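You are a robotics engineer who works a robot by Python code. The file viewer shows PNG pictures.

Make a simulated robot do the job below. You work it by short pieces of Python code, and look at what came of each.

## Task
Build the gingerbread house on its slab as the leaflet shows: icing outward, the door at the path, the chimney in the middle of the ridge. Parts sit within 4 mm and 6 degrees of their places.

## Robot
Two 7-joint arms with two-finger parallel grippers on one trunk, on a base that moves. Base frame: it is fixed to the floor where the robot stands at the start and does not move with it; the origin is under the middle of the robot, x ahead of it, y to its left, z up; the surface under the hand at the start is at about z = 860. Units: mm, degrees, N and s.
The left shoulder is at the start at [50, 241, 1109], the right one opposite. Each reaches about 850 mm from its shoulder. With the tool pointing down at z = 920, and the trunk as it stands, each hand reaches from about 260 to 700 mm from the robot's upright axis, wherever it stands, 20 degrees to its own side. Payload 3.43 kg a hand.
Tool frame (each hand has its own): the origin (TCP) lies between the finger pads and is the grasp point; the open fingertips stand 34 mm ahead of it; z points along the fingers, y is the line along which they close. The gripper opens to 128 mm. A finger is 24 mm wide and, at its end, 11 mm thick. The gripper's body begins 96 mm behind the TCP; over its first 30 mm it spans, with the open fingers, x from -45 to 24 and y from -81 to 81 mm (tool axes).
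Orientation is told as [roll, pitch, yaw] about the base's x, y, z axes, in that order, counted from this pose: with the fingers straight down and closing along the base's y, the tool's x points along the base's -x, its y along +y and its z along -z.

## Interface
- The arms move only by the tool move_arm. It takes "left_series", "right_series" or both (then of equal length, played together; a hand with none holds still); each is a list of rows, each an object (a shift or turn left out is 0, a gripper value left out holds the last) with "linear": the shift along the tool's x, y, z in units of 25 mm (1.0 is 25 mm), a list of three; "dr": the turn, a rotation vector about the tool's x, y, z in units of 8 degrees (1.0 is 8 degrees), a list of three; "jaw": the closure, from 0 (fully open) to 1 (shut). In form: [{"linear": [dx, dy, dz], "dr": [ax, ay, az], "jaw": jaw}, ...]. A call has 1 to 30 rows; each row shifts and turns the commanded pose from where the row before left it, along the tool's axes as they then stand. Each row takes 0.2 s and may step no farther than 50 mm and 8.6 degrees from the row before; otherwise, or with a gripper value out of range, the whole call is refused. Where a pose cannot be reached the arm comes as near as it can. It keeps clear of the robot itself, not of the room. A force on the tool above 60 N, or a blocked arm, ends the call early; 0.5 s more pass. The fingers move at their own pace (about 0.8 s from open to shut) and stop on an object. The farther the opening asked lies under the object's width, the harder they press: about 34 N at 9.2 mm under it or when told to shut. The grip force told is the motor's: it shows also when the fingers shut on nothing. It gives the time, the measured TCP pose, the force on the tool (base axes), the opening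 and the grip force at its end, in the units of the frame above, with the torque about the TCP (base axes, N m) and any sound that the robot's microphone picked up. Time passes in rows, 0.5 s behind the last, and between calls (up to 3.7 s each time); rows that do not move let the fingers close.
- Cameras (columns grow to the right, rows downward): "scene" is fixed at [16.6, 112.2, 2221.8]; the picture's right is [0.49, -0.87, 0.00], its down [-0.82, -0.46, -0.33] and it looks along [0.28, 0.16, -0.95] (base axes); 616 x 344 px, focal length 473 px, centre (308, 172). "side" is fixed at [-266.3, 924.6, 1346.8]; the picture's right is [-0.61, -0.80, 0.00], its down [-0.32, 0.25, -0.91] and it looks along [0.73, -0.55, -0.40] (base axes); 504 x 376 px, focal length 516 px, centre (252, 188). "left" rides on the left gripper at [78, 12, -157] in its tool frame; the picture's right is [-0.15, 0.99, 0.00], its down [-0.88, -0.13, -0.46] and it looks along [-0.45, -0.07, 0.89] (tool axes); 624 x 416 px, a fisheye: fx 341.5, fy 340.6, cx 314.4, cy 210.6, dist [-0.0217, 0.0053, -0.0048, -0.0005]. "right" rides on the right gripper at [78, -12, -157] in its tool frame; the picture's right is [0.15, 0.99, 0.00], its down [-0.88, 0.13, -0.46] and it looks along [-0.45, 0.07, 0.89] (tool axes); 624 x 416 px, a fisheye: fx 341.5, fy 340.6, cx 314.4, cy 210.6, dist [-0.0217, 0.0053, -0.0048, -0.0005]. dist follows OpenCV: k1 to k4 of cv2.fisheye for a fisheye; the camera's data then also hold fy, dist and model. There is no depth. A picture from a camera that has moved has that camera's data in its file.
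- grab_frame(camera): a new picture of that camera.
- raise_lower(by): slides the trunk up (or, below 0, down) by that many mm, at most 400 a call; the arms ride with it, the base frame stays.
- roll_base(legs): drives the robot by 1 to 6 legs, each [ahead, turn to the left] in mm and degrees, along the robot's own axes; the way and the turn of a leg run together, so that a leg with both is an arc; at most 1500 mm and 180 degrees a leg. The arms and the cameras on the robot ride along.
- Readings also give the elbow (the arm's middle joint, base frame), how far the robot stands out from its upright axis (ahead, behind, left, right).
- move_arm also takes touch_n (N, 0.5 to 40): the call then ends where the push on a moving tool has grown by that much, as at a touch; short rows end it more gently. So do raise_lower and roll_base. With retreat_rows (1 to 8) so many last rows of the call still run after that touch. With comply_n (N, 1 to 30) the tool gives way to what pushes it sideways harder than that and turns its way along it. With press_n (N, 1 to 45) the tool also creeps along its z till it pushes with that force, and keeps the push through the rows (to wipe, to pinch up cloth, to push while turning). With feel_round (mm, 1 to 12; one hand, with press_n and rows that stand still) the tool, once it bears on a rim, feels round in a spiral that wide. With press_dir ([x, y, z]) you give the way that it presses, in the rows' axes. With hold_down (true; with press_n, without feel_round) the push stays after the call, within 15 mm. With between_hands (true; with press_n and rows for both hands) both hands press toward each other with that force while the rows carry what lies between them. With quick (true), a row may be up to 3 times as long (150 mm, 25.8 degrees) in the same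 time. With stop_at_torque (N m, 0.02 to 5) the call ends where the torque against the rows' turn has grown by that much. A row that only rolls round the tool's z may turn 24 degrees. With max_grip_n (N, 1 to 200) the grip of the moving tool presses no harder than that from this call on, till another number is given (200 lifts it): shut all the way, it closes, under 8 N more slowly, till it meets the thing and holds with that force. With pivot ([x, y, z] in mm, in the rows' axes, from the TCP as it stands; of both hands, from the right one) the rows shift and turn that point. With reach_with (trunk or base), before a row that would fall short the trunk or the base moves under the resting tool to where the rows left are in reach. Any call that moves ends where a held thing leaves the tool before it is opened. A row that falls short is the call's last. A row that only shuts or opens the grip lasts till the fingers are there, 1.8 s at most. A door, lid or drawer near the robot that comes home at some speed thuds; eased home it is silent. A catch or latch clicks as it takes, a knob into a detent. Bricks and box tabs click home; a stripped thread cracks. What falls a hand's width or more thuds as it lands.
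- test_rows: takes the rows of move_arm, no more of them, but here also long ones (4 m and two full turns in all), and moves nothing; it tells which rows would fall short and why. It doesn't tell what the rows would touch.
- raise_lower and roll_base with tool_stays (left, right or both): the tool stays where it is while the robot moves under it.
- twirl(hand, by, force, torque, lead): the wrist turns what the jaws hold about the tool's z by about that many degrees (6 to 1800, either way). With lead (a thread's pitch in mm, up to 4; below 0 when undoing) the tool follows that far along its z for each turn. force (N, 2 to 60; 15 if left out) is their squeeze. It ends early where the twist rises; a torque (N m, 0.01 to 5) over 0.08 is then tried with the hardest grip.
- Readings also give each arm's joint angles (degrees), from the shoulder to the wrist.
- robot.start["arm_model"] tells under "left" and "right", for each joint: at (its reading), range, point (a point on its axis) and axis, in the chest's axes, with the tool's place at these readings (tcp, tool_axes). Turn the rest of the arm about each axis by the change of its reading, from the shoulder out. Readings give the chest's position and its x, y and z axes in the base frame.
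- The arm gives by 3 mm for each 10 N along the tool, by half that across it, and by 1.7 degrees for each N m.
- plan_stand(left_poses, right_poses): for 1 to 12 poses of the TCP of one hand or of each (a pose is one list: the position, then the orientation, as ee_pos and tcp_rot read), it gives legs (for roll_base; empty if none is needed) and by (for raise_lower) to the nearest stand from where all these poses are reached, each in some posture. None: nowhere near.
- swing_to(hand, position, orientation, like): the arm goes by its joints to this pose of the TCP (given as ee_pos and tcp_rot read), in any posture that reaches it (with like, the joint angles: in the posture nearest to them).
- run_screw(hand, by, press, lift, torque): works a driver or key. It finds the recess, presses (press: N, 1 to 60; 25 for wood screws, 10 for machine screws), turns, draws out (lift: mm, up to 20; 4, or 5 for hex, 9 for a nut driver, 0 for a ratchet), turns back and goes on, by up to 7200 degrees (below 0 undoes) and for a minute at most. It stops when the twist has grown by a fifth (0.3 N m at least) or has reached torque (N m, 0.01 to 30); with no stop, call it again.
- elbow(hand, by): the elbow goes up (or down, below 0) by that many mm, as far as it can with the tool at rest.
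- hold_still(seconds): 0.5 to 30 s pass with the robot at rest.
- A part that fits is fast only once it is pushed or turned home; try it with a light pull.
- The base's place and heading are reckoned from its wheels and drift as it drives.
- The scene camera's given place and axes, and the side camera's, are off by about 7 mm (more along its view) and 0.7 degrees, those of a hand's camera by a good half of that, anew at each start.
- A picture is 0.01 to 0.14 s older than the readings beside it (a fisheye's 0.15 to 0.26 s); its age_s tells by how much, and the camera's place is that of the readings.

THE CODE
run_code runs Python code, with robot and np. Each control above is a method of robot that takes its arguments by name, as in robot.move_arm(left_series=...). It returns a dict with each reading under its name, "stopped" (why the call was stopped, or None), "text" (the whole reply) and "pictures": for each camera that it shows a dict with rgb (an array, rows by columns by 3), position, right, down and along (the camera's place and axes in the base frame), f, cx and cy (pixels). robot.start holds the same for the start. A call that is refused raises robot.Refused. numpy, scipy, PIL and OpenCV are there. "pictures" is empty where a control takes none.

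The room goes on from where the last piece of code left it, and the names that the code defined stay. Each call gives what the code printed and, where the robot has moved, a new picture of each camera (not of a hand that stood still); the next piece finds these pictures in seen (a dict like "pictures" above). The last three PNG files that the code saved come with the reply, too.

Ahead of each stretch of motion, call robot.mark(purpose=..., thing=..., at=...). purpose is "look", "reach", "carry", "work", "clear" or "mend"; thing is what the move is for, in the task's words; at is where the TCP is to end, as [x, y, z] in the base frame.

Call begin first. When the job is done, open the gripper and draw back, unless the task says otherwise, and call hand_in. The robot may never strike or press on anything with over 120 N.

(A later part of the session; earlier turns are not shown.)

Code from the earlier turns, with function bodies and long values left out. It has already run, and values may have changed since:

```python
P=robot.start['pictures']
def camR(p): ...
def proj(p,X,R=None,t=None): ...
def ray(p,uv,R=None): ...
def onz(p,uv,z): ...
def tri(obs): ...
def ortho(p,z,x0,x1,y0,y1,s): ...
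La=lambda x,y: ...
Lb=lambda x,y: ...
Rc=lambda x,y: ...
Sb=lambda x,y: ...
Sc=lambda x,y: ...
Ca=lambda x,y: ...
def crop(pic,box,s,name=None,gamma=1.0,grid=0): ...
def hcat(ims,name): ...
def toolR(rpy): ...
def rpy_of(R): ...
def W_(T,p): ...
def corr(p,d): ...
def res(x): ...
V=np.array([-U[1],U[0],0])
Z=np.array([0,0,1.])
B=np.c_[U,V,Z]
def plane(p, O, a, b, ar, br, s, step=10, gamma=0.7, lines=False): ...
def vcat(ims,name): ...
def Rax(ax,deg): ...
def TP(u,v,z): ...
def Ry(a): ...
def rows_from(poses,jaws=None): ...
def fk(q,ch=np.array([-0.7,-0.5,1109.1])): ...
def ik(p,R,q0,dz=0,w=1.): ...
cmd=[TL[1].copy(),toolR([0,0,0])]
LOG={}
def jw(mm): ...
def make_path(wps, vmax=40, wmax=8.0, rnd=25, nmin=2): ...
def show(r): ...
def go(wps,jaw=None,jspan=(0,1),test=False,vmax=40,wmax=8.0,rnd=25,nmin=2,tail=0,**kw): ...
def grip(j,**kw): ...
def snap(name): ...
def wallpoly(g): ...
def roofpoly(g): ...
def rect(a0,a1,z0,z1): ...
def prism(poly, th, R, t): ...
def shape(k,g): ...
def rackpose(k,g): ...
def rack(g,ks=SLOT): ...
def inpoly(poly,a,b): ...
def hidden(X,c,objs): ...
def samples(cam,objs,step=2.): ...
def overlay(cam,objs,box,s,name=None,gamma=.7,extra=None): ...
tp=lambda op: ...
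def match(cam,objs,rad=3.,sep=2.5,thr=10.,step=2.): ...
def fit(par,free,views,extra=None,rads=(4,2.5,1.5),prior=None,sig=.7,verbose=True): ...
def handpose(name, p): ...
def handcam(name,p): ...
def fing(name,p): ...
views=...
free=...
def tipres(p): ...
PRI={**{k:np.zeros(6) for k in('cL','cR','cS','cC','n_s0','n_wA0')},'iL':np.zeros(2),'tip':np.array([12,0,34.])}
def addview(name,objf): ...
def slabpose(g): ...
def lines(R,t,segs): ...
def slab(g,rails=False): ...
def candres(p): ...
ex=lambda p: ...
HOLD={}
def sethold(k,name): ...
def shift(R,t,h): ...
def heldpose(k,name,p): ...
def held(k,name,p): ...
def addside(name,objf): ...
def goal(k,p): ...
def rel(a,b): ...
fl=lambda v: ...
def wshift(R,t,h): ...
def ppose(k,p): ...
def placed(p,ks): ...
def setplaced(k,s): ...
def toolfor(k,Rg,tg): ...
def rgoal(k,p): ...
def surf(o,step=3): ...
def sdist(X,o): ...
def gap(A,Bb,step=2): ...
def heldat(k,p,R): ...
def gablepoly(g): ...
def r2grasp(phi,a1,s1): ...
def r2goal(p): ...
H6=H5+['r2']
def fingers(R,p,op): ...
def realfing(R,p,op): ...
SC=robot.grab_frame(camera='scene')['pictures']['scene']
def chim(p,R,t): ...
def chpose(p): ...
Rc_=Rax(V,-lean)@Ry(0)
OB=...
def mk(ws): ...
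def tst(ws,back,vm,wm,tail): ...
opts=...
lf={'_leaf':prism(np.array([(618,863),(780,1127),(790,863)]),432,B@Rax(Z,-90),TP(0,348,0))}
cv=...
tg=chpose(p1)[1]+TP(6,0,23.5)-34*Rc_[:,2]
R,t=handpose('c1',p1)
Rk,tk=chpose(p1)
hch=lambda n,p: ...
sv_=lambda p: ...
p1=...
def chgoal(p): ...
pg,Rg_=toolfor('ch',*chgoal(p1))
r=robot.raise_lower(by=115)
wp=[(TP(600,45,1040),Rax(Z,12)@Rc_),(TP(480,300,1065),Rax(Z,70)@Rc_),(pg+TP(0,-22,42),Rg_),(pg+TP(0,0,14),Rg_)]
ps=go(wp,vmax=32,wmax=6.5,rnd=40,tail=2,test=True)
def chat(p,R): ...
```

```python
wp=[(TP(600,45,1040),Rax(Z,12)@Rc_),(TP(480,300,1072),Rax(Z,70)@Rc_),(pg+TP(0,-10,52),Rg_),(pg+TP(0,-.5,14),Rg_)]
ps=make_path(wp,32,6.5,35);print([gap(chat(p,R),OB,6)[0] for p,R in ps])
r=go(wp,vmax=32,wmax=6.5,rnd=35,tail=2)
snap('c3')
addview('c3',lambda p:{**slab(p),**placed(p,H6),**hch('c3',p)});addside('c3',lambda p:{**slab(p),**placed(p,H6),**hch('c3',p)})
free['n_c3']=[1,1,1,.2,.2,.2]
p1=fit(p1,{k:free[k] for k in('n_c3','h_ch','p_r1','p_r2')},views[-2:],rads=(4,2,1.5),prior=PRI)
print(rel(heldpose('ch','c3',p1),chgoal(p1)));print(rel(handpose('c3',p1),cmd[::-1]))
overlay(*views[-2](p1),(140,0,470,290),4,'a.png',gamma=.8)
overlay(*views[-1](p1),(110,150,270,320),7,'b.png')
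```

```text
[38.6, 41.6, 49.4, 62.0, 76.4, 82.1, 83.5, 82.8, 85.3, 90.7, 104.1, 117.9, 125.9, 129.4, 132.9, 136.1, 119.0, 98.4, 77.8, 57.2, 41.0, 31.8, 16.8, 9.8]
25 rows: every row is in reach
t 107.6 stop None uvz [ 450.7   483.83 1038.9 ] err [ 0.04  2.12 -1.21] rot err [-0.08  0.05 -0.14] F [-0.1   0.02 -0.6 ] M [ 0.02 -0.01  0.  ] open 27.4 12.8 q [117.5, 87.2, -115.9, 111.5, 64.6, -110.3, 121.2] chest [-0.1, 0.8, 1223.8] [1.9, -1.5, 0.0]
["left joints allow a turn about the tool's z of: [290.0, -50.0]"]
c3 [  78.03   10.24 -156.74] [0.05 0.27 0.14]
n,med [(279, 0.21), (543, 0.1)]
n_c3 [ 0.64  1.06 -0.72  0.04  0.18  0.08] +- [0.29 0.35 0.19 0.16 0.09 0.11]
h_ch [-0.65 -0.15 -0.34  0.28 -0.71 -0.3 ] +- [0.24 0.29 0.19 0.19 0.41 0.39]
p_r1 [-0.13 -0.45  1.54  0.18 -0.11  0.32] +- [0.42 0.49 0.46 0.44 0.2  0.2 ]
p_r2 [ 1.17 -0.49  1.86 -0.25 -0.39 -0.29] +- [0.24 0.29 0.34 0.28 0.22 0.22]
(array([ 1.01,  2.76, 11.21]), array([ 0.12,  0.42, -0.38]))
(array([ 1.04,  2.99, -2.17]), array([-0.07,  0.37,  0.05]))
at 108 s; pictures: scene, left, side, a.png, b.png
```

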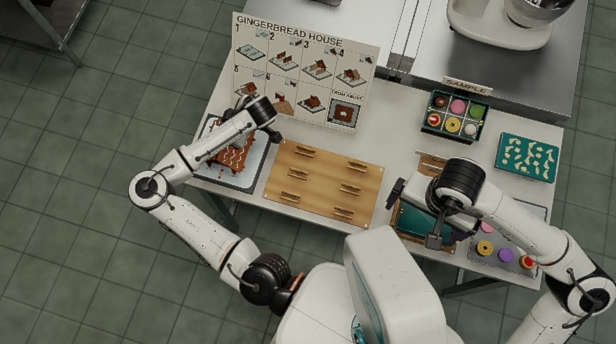

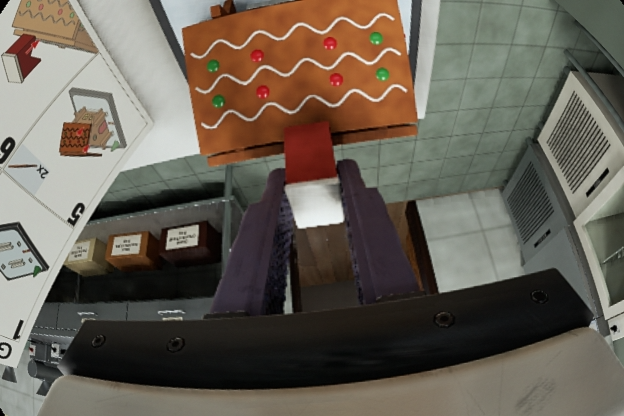

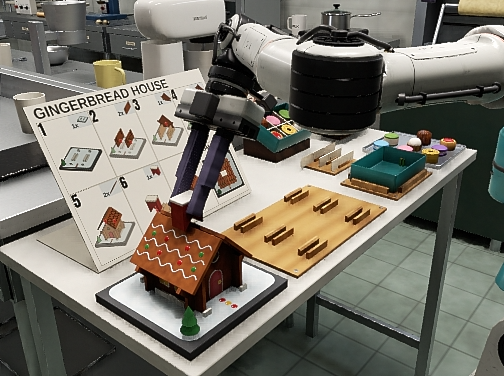

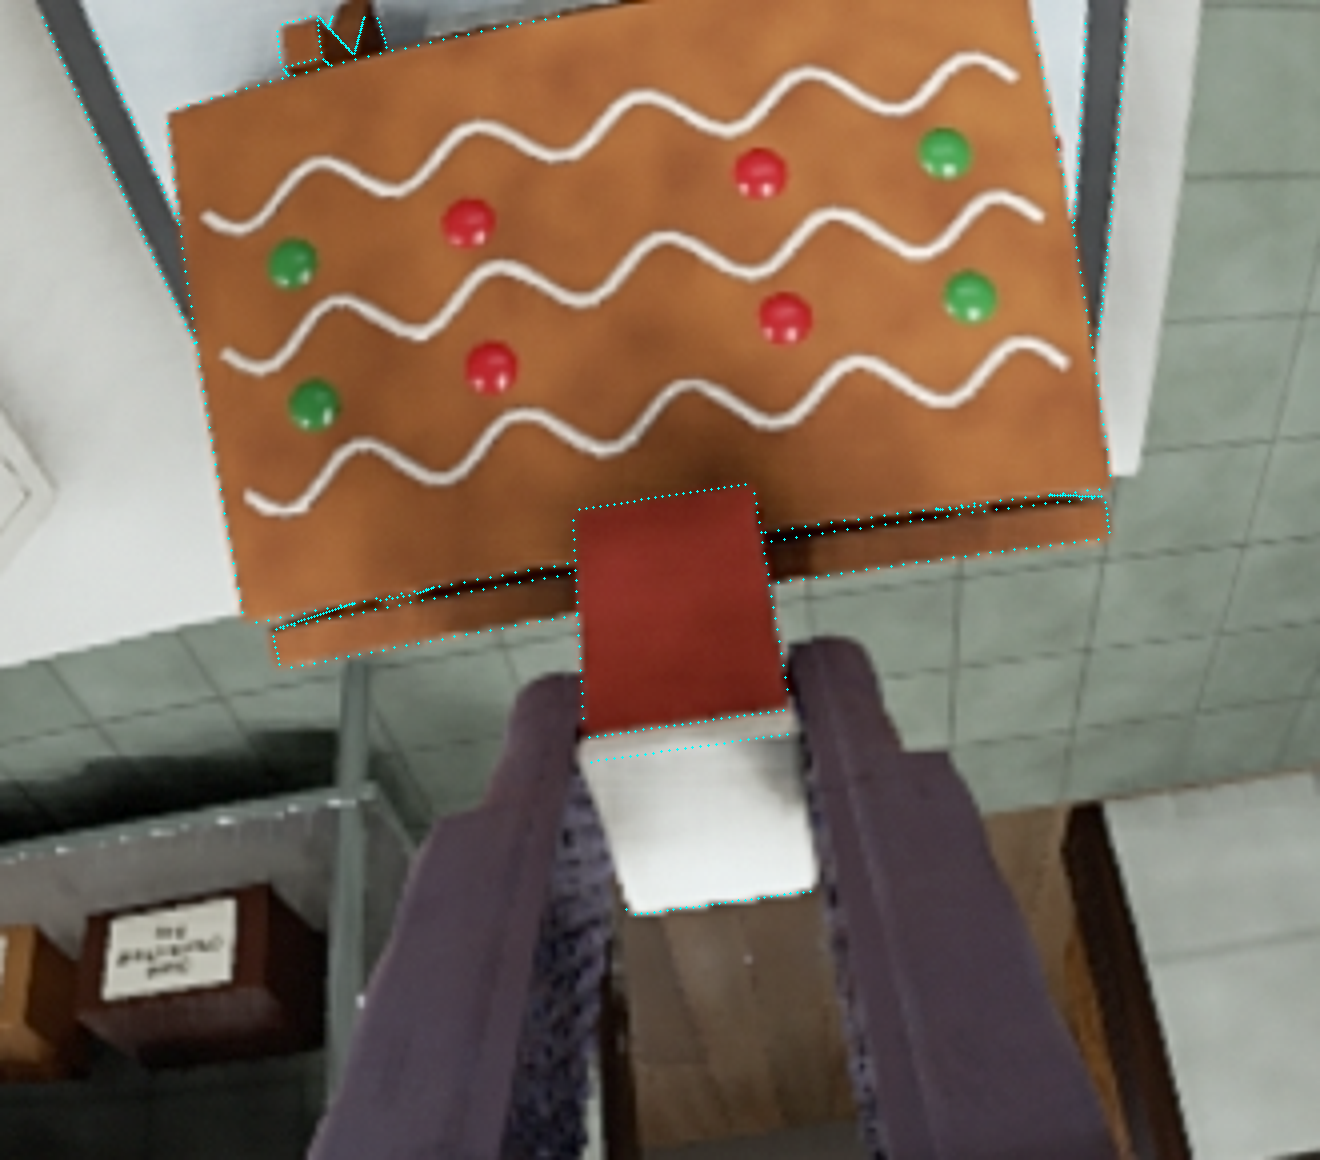

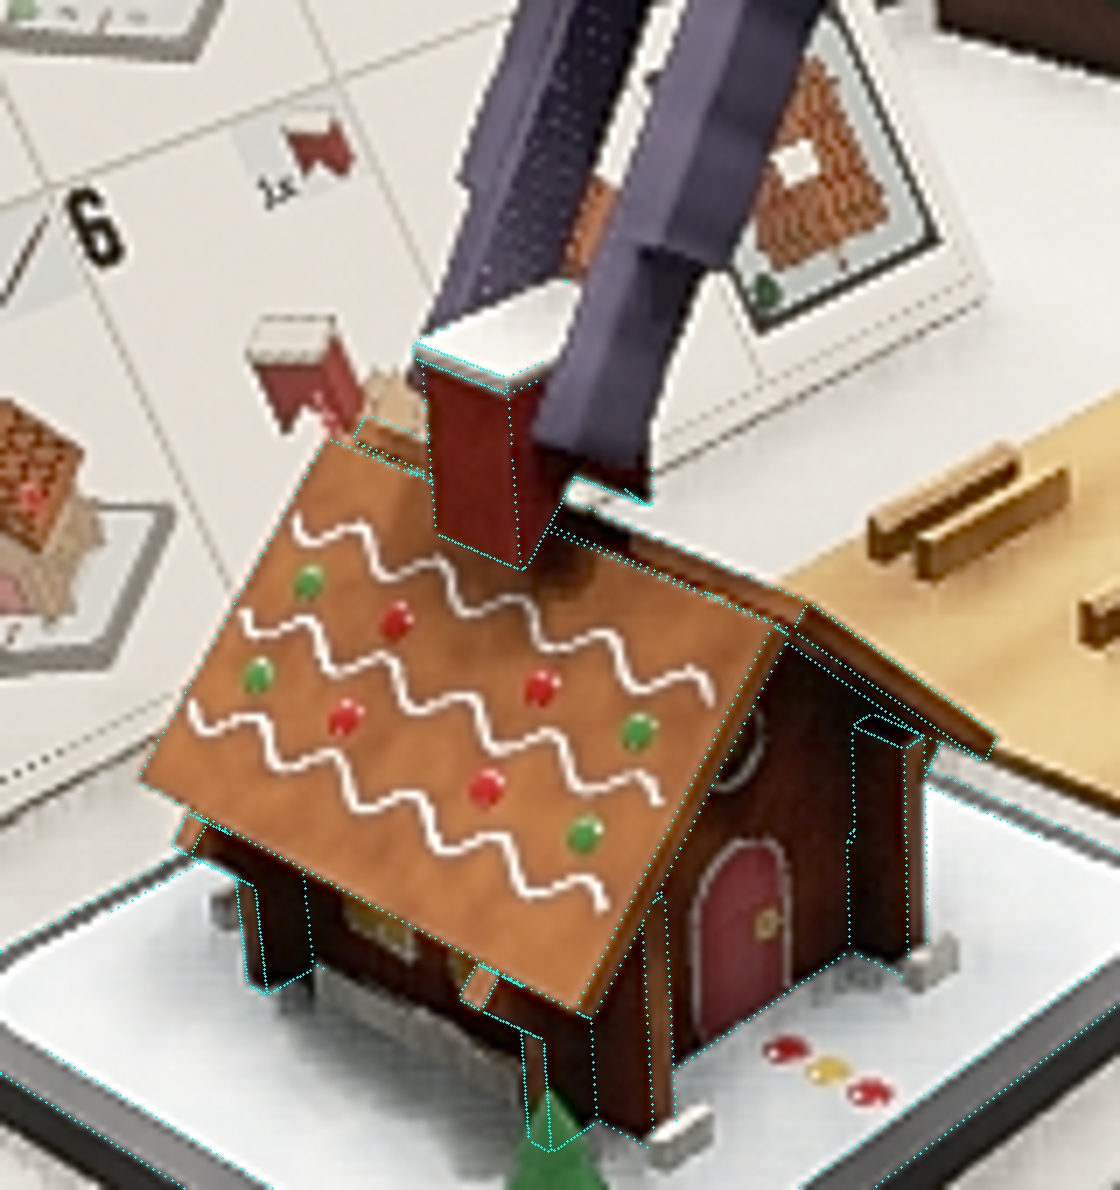

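```python
c0=cmd[0]+TP(-.6,-2.2,0);Rn=cmd[1]
r=go([(c0-[0,0,5],Rn),(c0-[0,0,15.5],Rn)],vmax=1.8,rnd=1,touch_n=2)
snap('c4')
addview('c4',lambda p:{**slab(p),**placed(p,H6),**hch('c4',p)});addside('c4',lambda p:{**slab(p),**placed(p,H6),**hch('c4',p)})
free['n_c4']=[1,1,1,.2,.2,.2]
p1=fit(p1,{k:free[k] for k in('n_c4','h_ch','p_r1','p_r2')},views[-2:],rads=(4,2,1.5),prior=PRI)
print(rel(heldpose('ch','c4',p1),chgoal(p1)));print(rel(handpose('c4',p1),(Rn,c0)))
crop(LOG['c4']['side'],(140,180,240,270),11,'b.png',gamma=.55)
```

```text
11 rows: every row is in reach
t 109.9 stop stopped in row 9 (left hand): the force on the tool changed by as much as was asked; the commanded pose now lies on the row's line, as far along as the tool got uvz [ 450.43  481.22 1026.3 ] err [0.37 1.72 1.69] rot err [ 0.12  0.05 -0.04] F [-0.35  1.2   0.8 ] M [0.04 0.02 0.02] open 27.4 12.4 q [115.9, 86.7, -116.4, 111.9, 64.4, -108.9, 122.9] chest [-0.1, 0.9, 1223.8] [1.9, -1.5, 0.0]
["left joints allow a turn about the tool's z of: [290.0, -50.0]", "stopped in row 9 (left hand): the force on the tool changed by as much as was asked; the commanded pose now lies on the row's line, as far along as the tool got"]
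c4 [  77.32   11.21 -159.4 ] [0.19 0.04 0.16]
n,med [(285, 0.18), (538, 0.1)]
n_c4 [ 1.16  0.64  0.42 -0.05  0.13  0.07] +- [0.27 0.32 0.19 0.15 0.09 0.11]
h_ch [-0.77 -0.11 -0.39  0.27 -0.51 -0.14] +- [0.22 0.29 0.19 0.19 0.38 0.37]
p_r1 [-0.11 -0.59  1.55  0.23 -0.07  0.18] +- [0.4  0.47 0.43 0.42 0.19 0.21]
p_r2 [ 1.14 -0.62  1.65 -0.13 -0.31 -0.39] +- [0.2  0.25 0.33 0.29 0.22 0.2 ]
(array([ 1.07, -0.64,  0.88]), array([ 0.13,  0.53, -0.22]))
(array([  1.73,   1.6 , -12.54]), array([-0.04,  0.27,  0.05]))
at 110 s; pictures: scene, left, side, b.png
```

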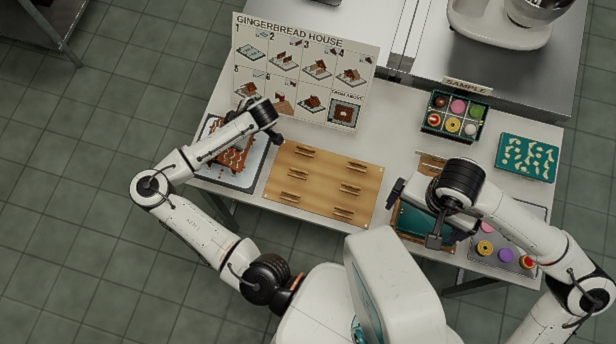

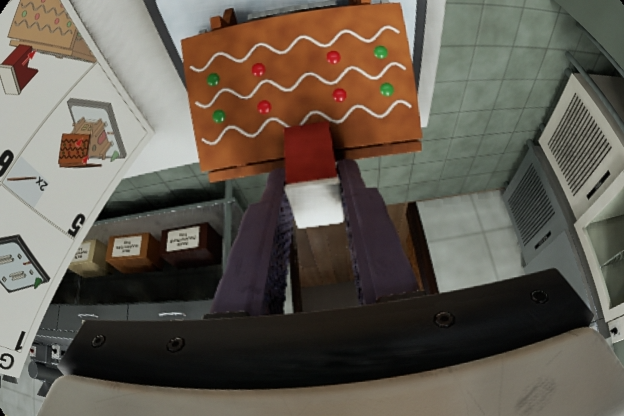

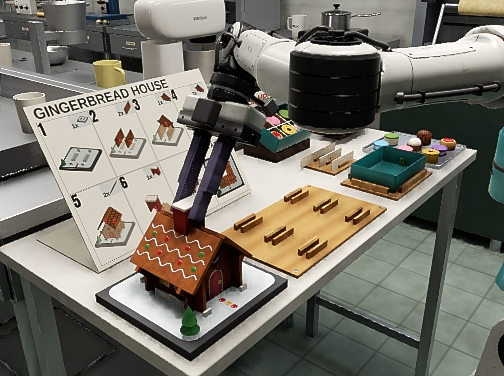

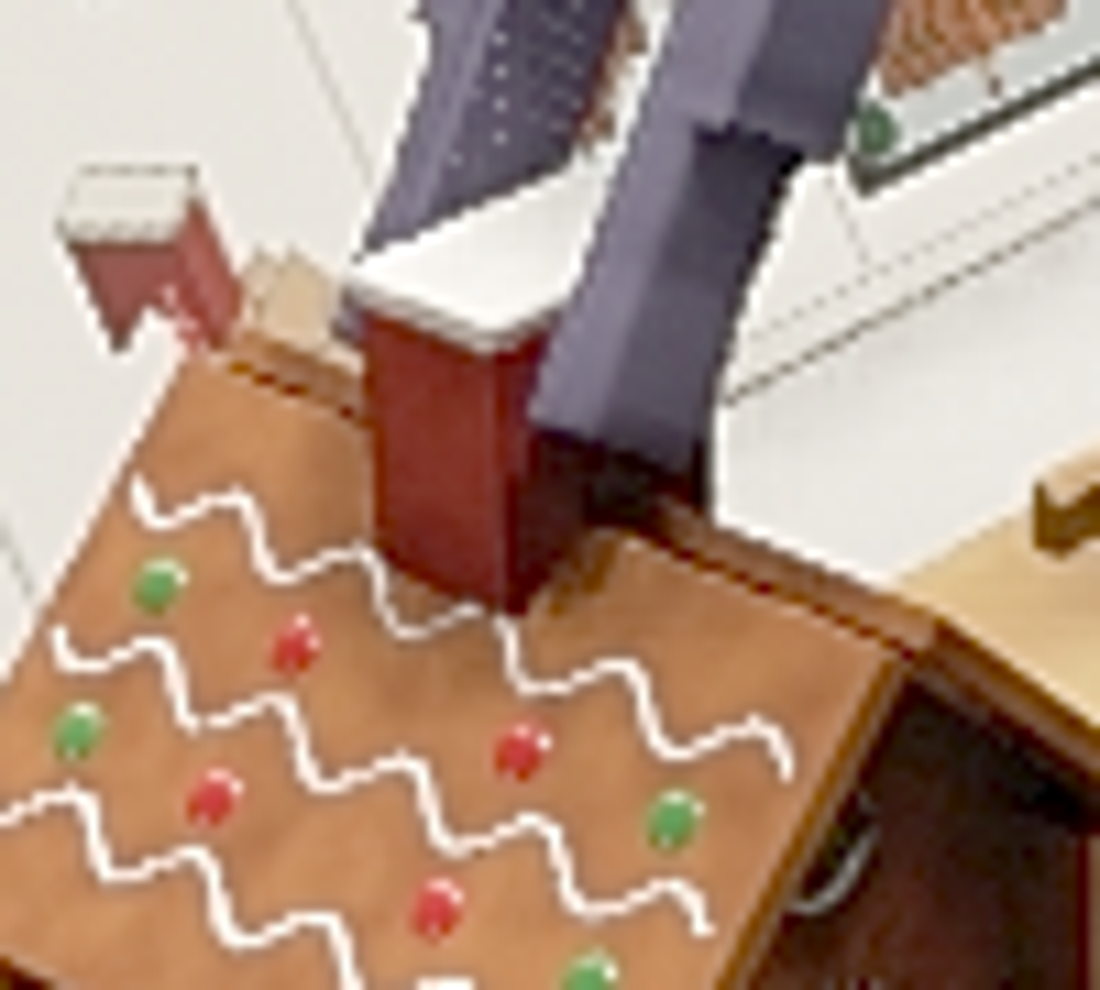

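```python
cmd[0]=np.array([c0[0],c0[1],1028.])
end=cmd[0]+TP(-10,-130,75)
robot.mark(purpose='clear',thing='chimney',at=fl(end))
grip(jw(48))
r=go([(cmd[0]-48*cmd[1][:,2],cmd[1]),(end,cmd[1])],jaw=0.,jspan=(.3,.9),vmax=20,rnd=15,tail=2)
snap('end');SC2=robot.grab_frame(camera='scene')['pictures']['scene']
p1['p_ch']=np.array([1.,0,0,0,0,0]);PRI['p_ch']=np.zeros(6);free['p_ch']=[3,3,3,3,3,3]
al=lambda p:{**slab(p),**placed(p,H6),**chim(p,*wshift(*chgoal(p),p['p_ch']))}
addview('end',al);addside('end',al);free['n_end']=[1,1.5,1.5,.2,.2,.2]
p1=fit(p1,{k:free[k] for k in['n_end','p_ch']+['p_'+k for k in H6]},views[-2:],rads=(3,2,1.5),prior=PRI)
overlay(*views[-2](p1),(200,30,440,270),4,'a.png',gamma=.8)
crop(LOG['end']['side'],(90,170,295,365),6,'b.png',gamma=.6)
hcat([crop(P['scene'],(170,0,580,290),2),crop(SC2,(170,0,580,290),2)],'c.png')
```

```text
t 110.7 stop None uvz [ 450.41  481.13 1026.2 ] err [ 0.35  1.62 -1.8 ] rot err [ 0.12  0.05 -0.04] F [ 0.01  0.51 -0.1 ] M [ 0.02 -0.01  0.  ] open 48.1 0.0 q [115.8, 86.7, -116.4, 111.9, 64.4, -108.8, 122.9] chest [-0.1, 0.8, 1223.8] [1.9, -1.5, 0.0]
["left joints allow a turn about the tool's z of: [290.0, -50.0]"]
12 rows: every row is in reach
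t 113.3 stop None uvz [ 440.01  350.67 1103.7 ] err [-0.05  1.16  0.7 ] rot err [-0.08 -0.12  0.05] F [ 0.08 -1.04 -0.1 ] M [-0.03  0.04  0.03] open 128.3 0.1 q [132.3, 66.0, -124.2, 117.7, 89.1, -115.5, 145.1] chest [0.6, 0.5, 1223.4] [1.9, -1.5, 0.0]
["left joints allow a turn about the tool's z of: [310.0, -20.0]"]
end [  76.85   10.31 -157.08] [0.01 0.08 0.07]
n,med [(499, 0.16), (580, 0.09)]
n_end [-0.18  1.04  0.29  0.04  0.11 -0.05] +- [0.48 0.51 0.37 0.15 0.09 0.07]
p_ch [ 1.24  0.39  0.46  0.42 -0.01 -0.07] +- [0.35 0.44 0.35 0.49 0.59 0.6 ]
p_wA [ 0.36 -0.36  0.03 -0.    0.01  0.04] +- [0.65 0.65 0.2  0.1  0.1  0.45]
p_wB [ 0.03 -0.27  0.02 -0.01  0.02 -0.19] +- [0.36 0.34 0.19 0.1  0.1  0.3 ]
p_gB [-0.26 -0.87  0.08  0.01  0.29 -0.12] +- [0.31 0.35 0.26 0.1  0.53 0.26]
p_gD [ 0.52 -0.92  0.16  0.02 -0.22 -0.1 ] +- [0.31 0.39 0.24 0.1  0.5  0.22]
p_r1 [ 0.1  -0.72  1.4   0.16 -0.13  0.23] +- [0.45 0.51 0.48 0.45 0.2  0.21]
p_r2 [ 1.12 -0.99  1.13 -0.09 -0.08 -0.47] +- [0.25 0.36 0.4  0.34 0.26 0.25]
at 113 s; pictures: scene, left, side, a.png, b.png, c.png
```

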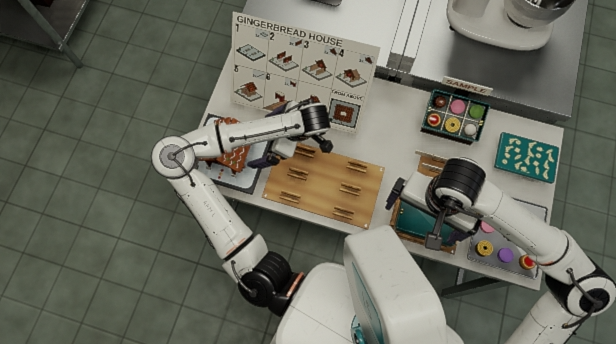

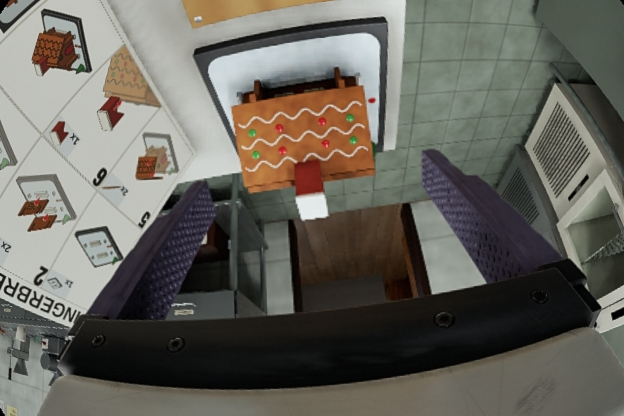

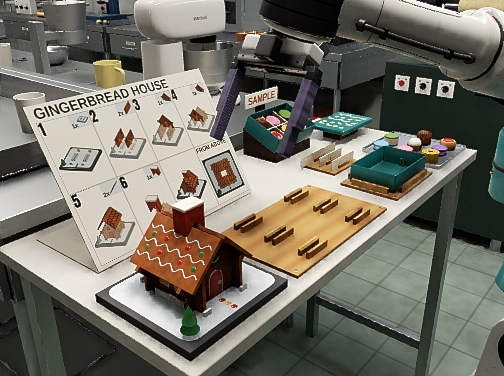

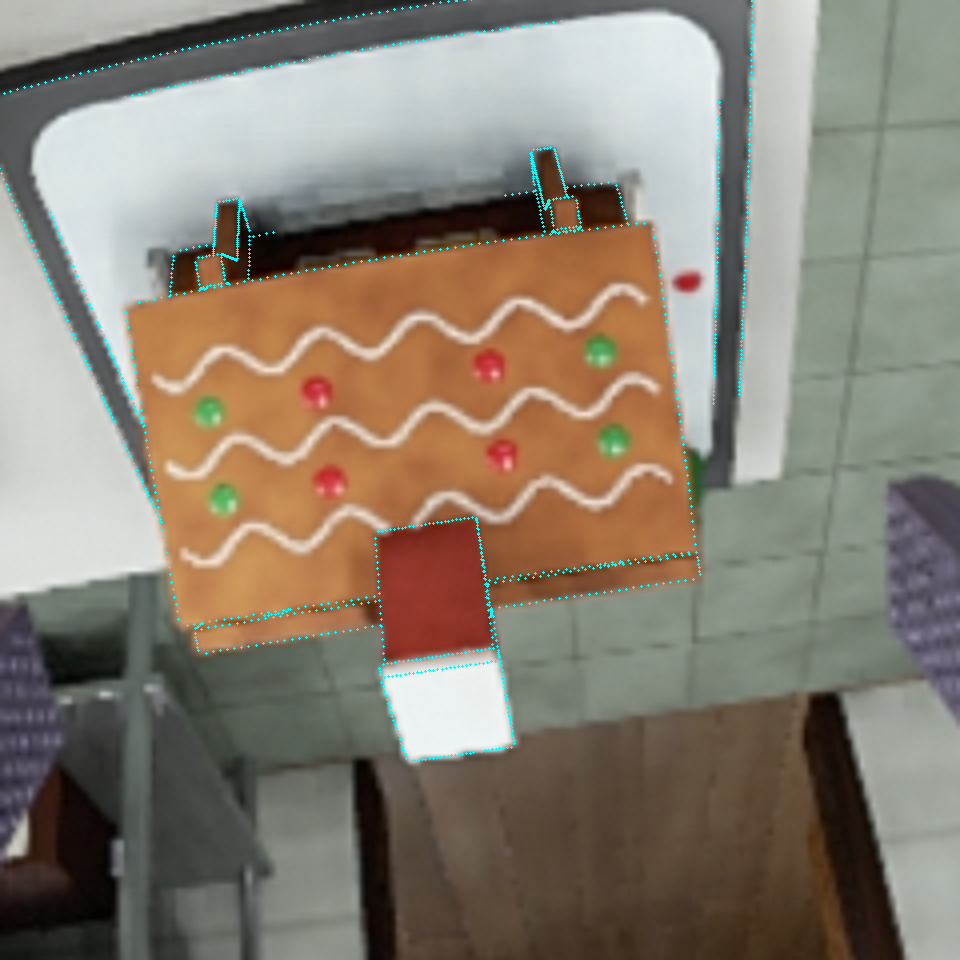

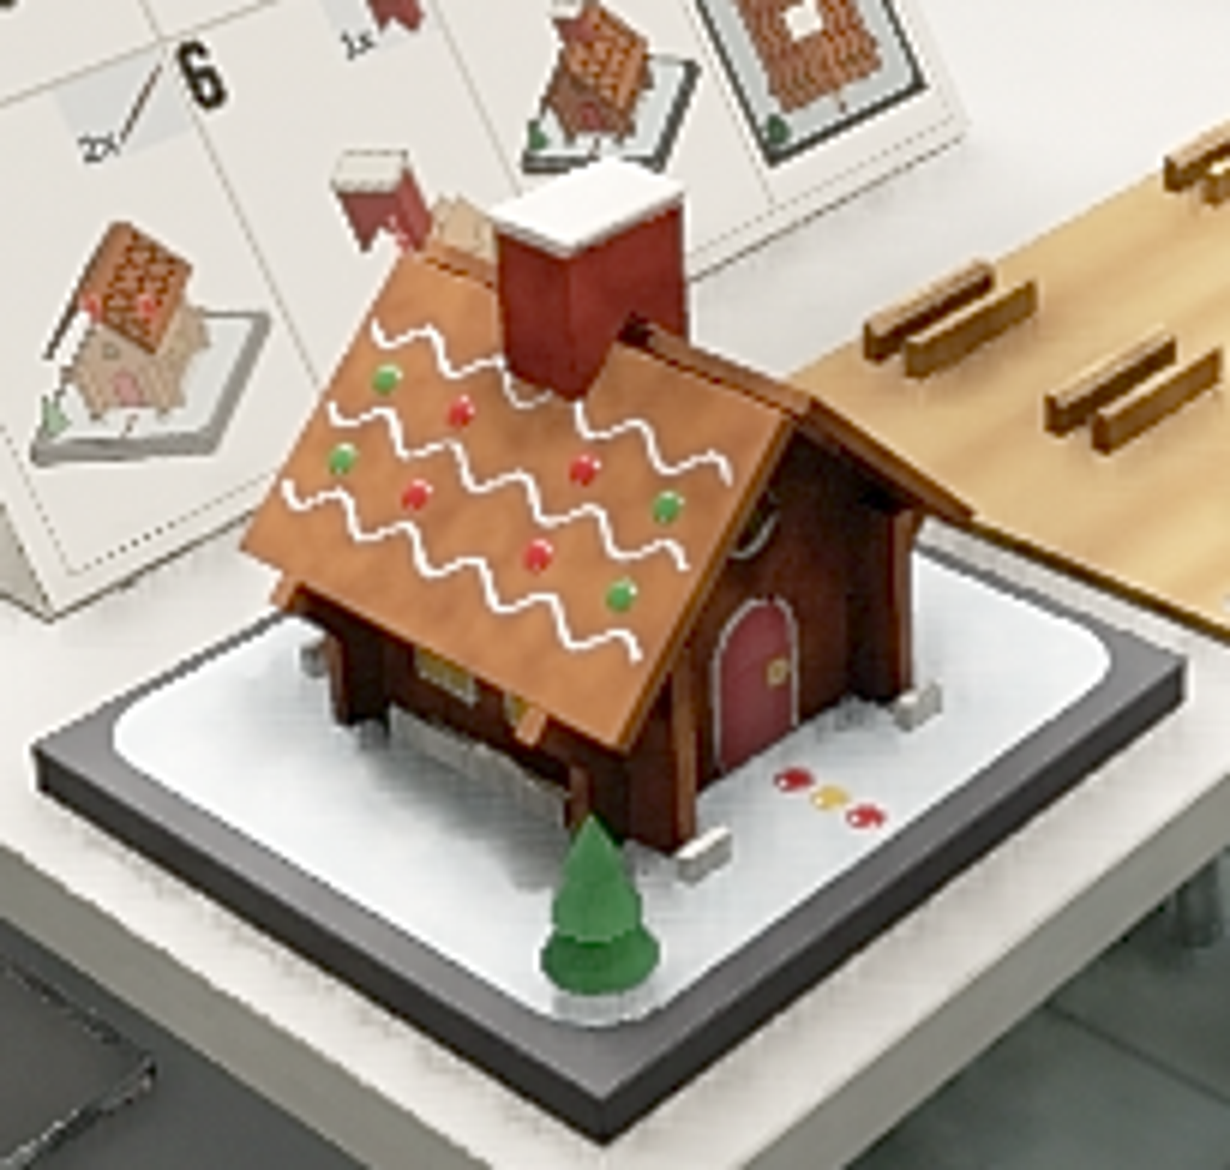

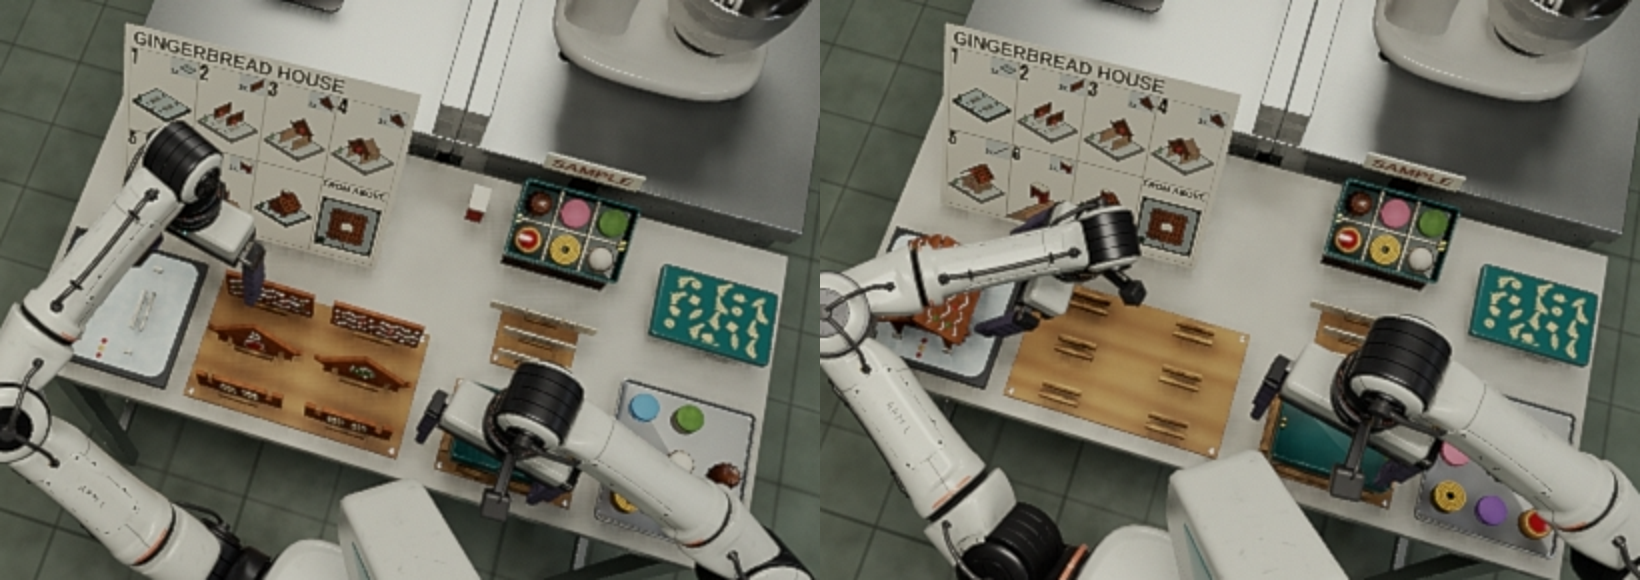

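Request:
hand_in()

```text
Handed in.
```

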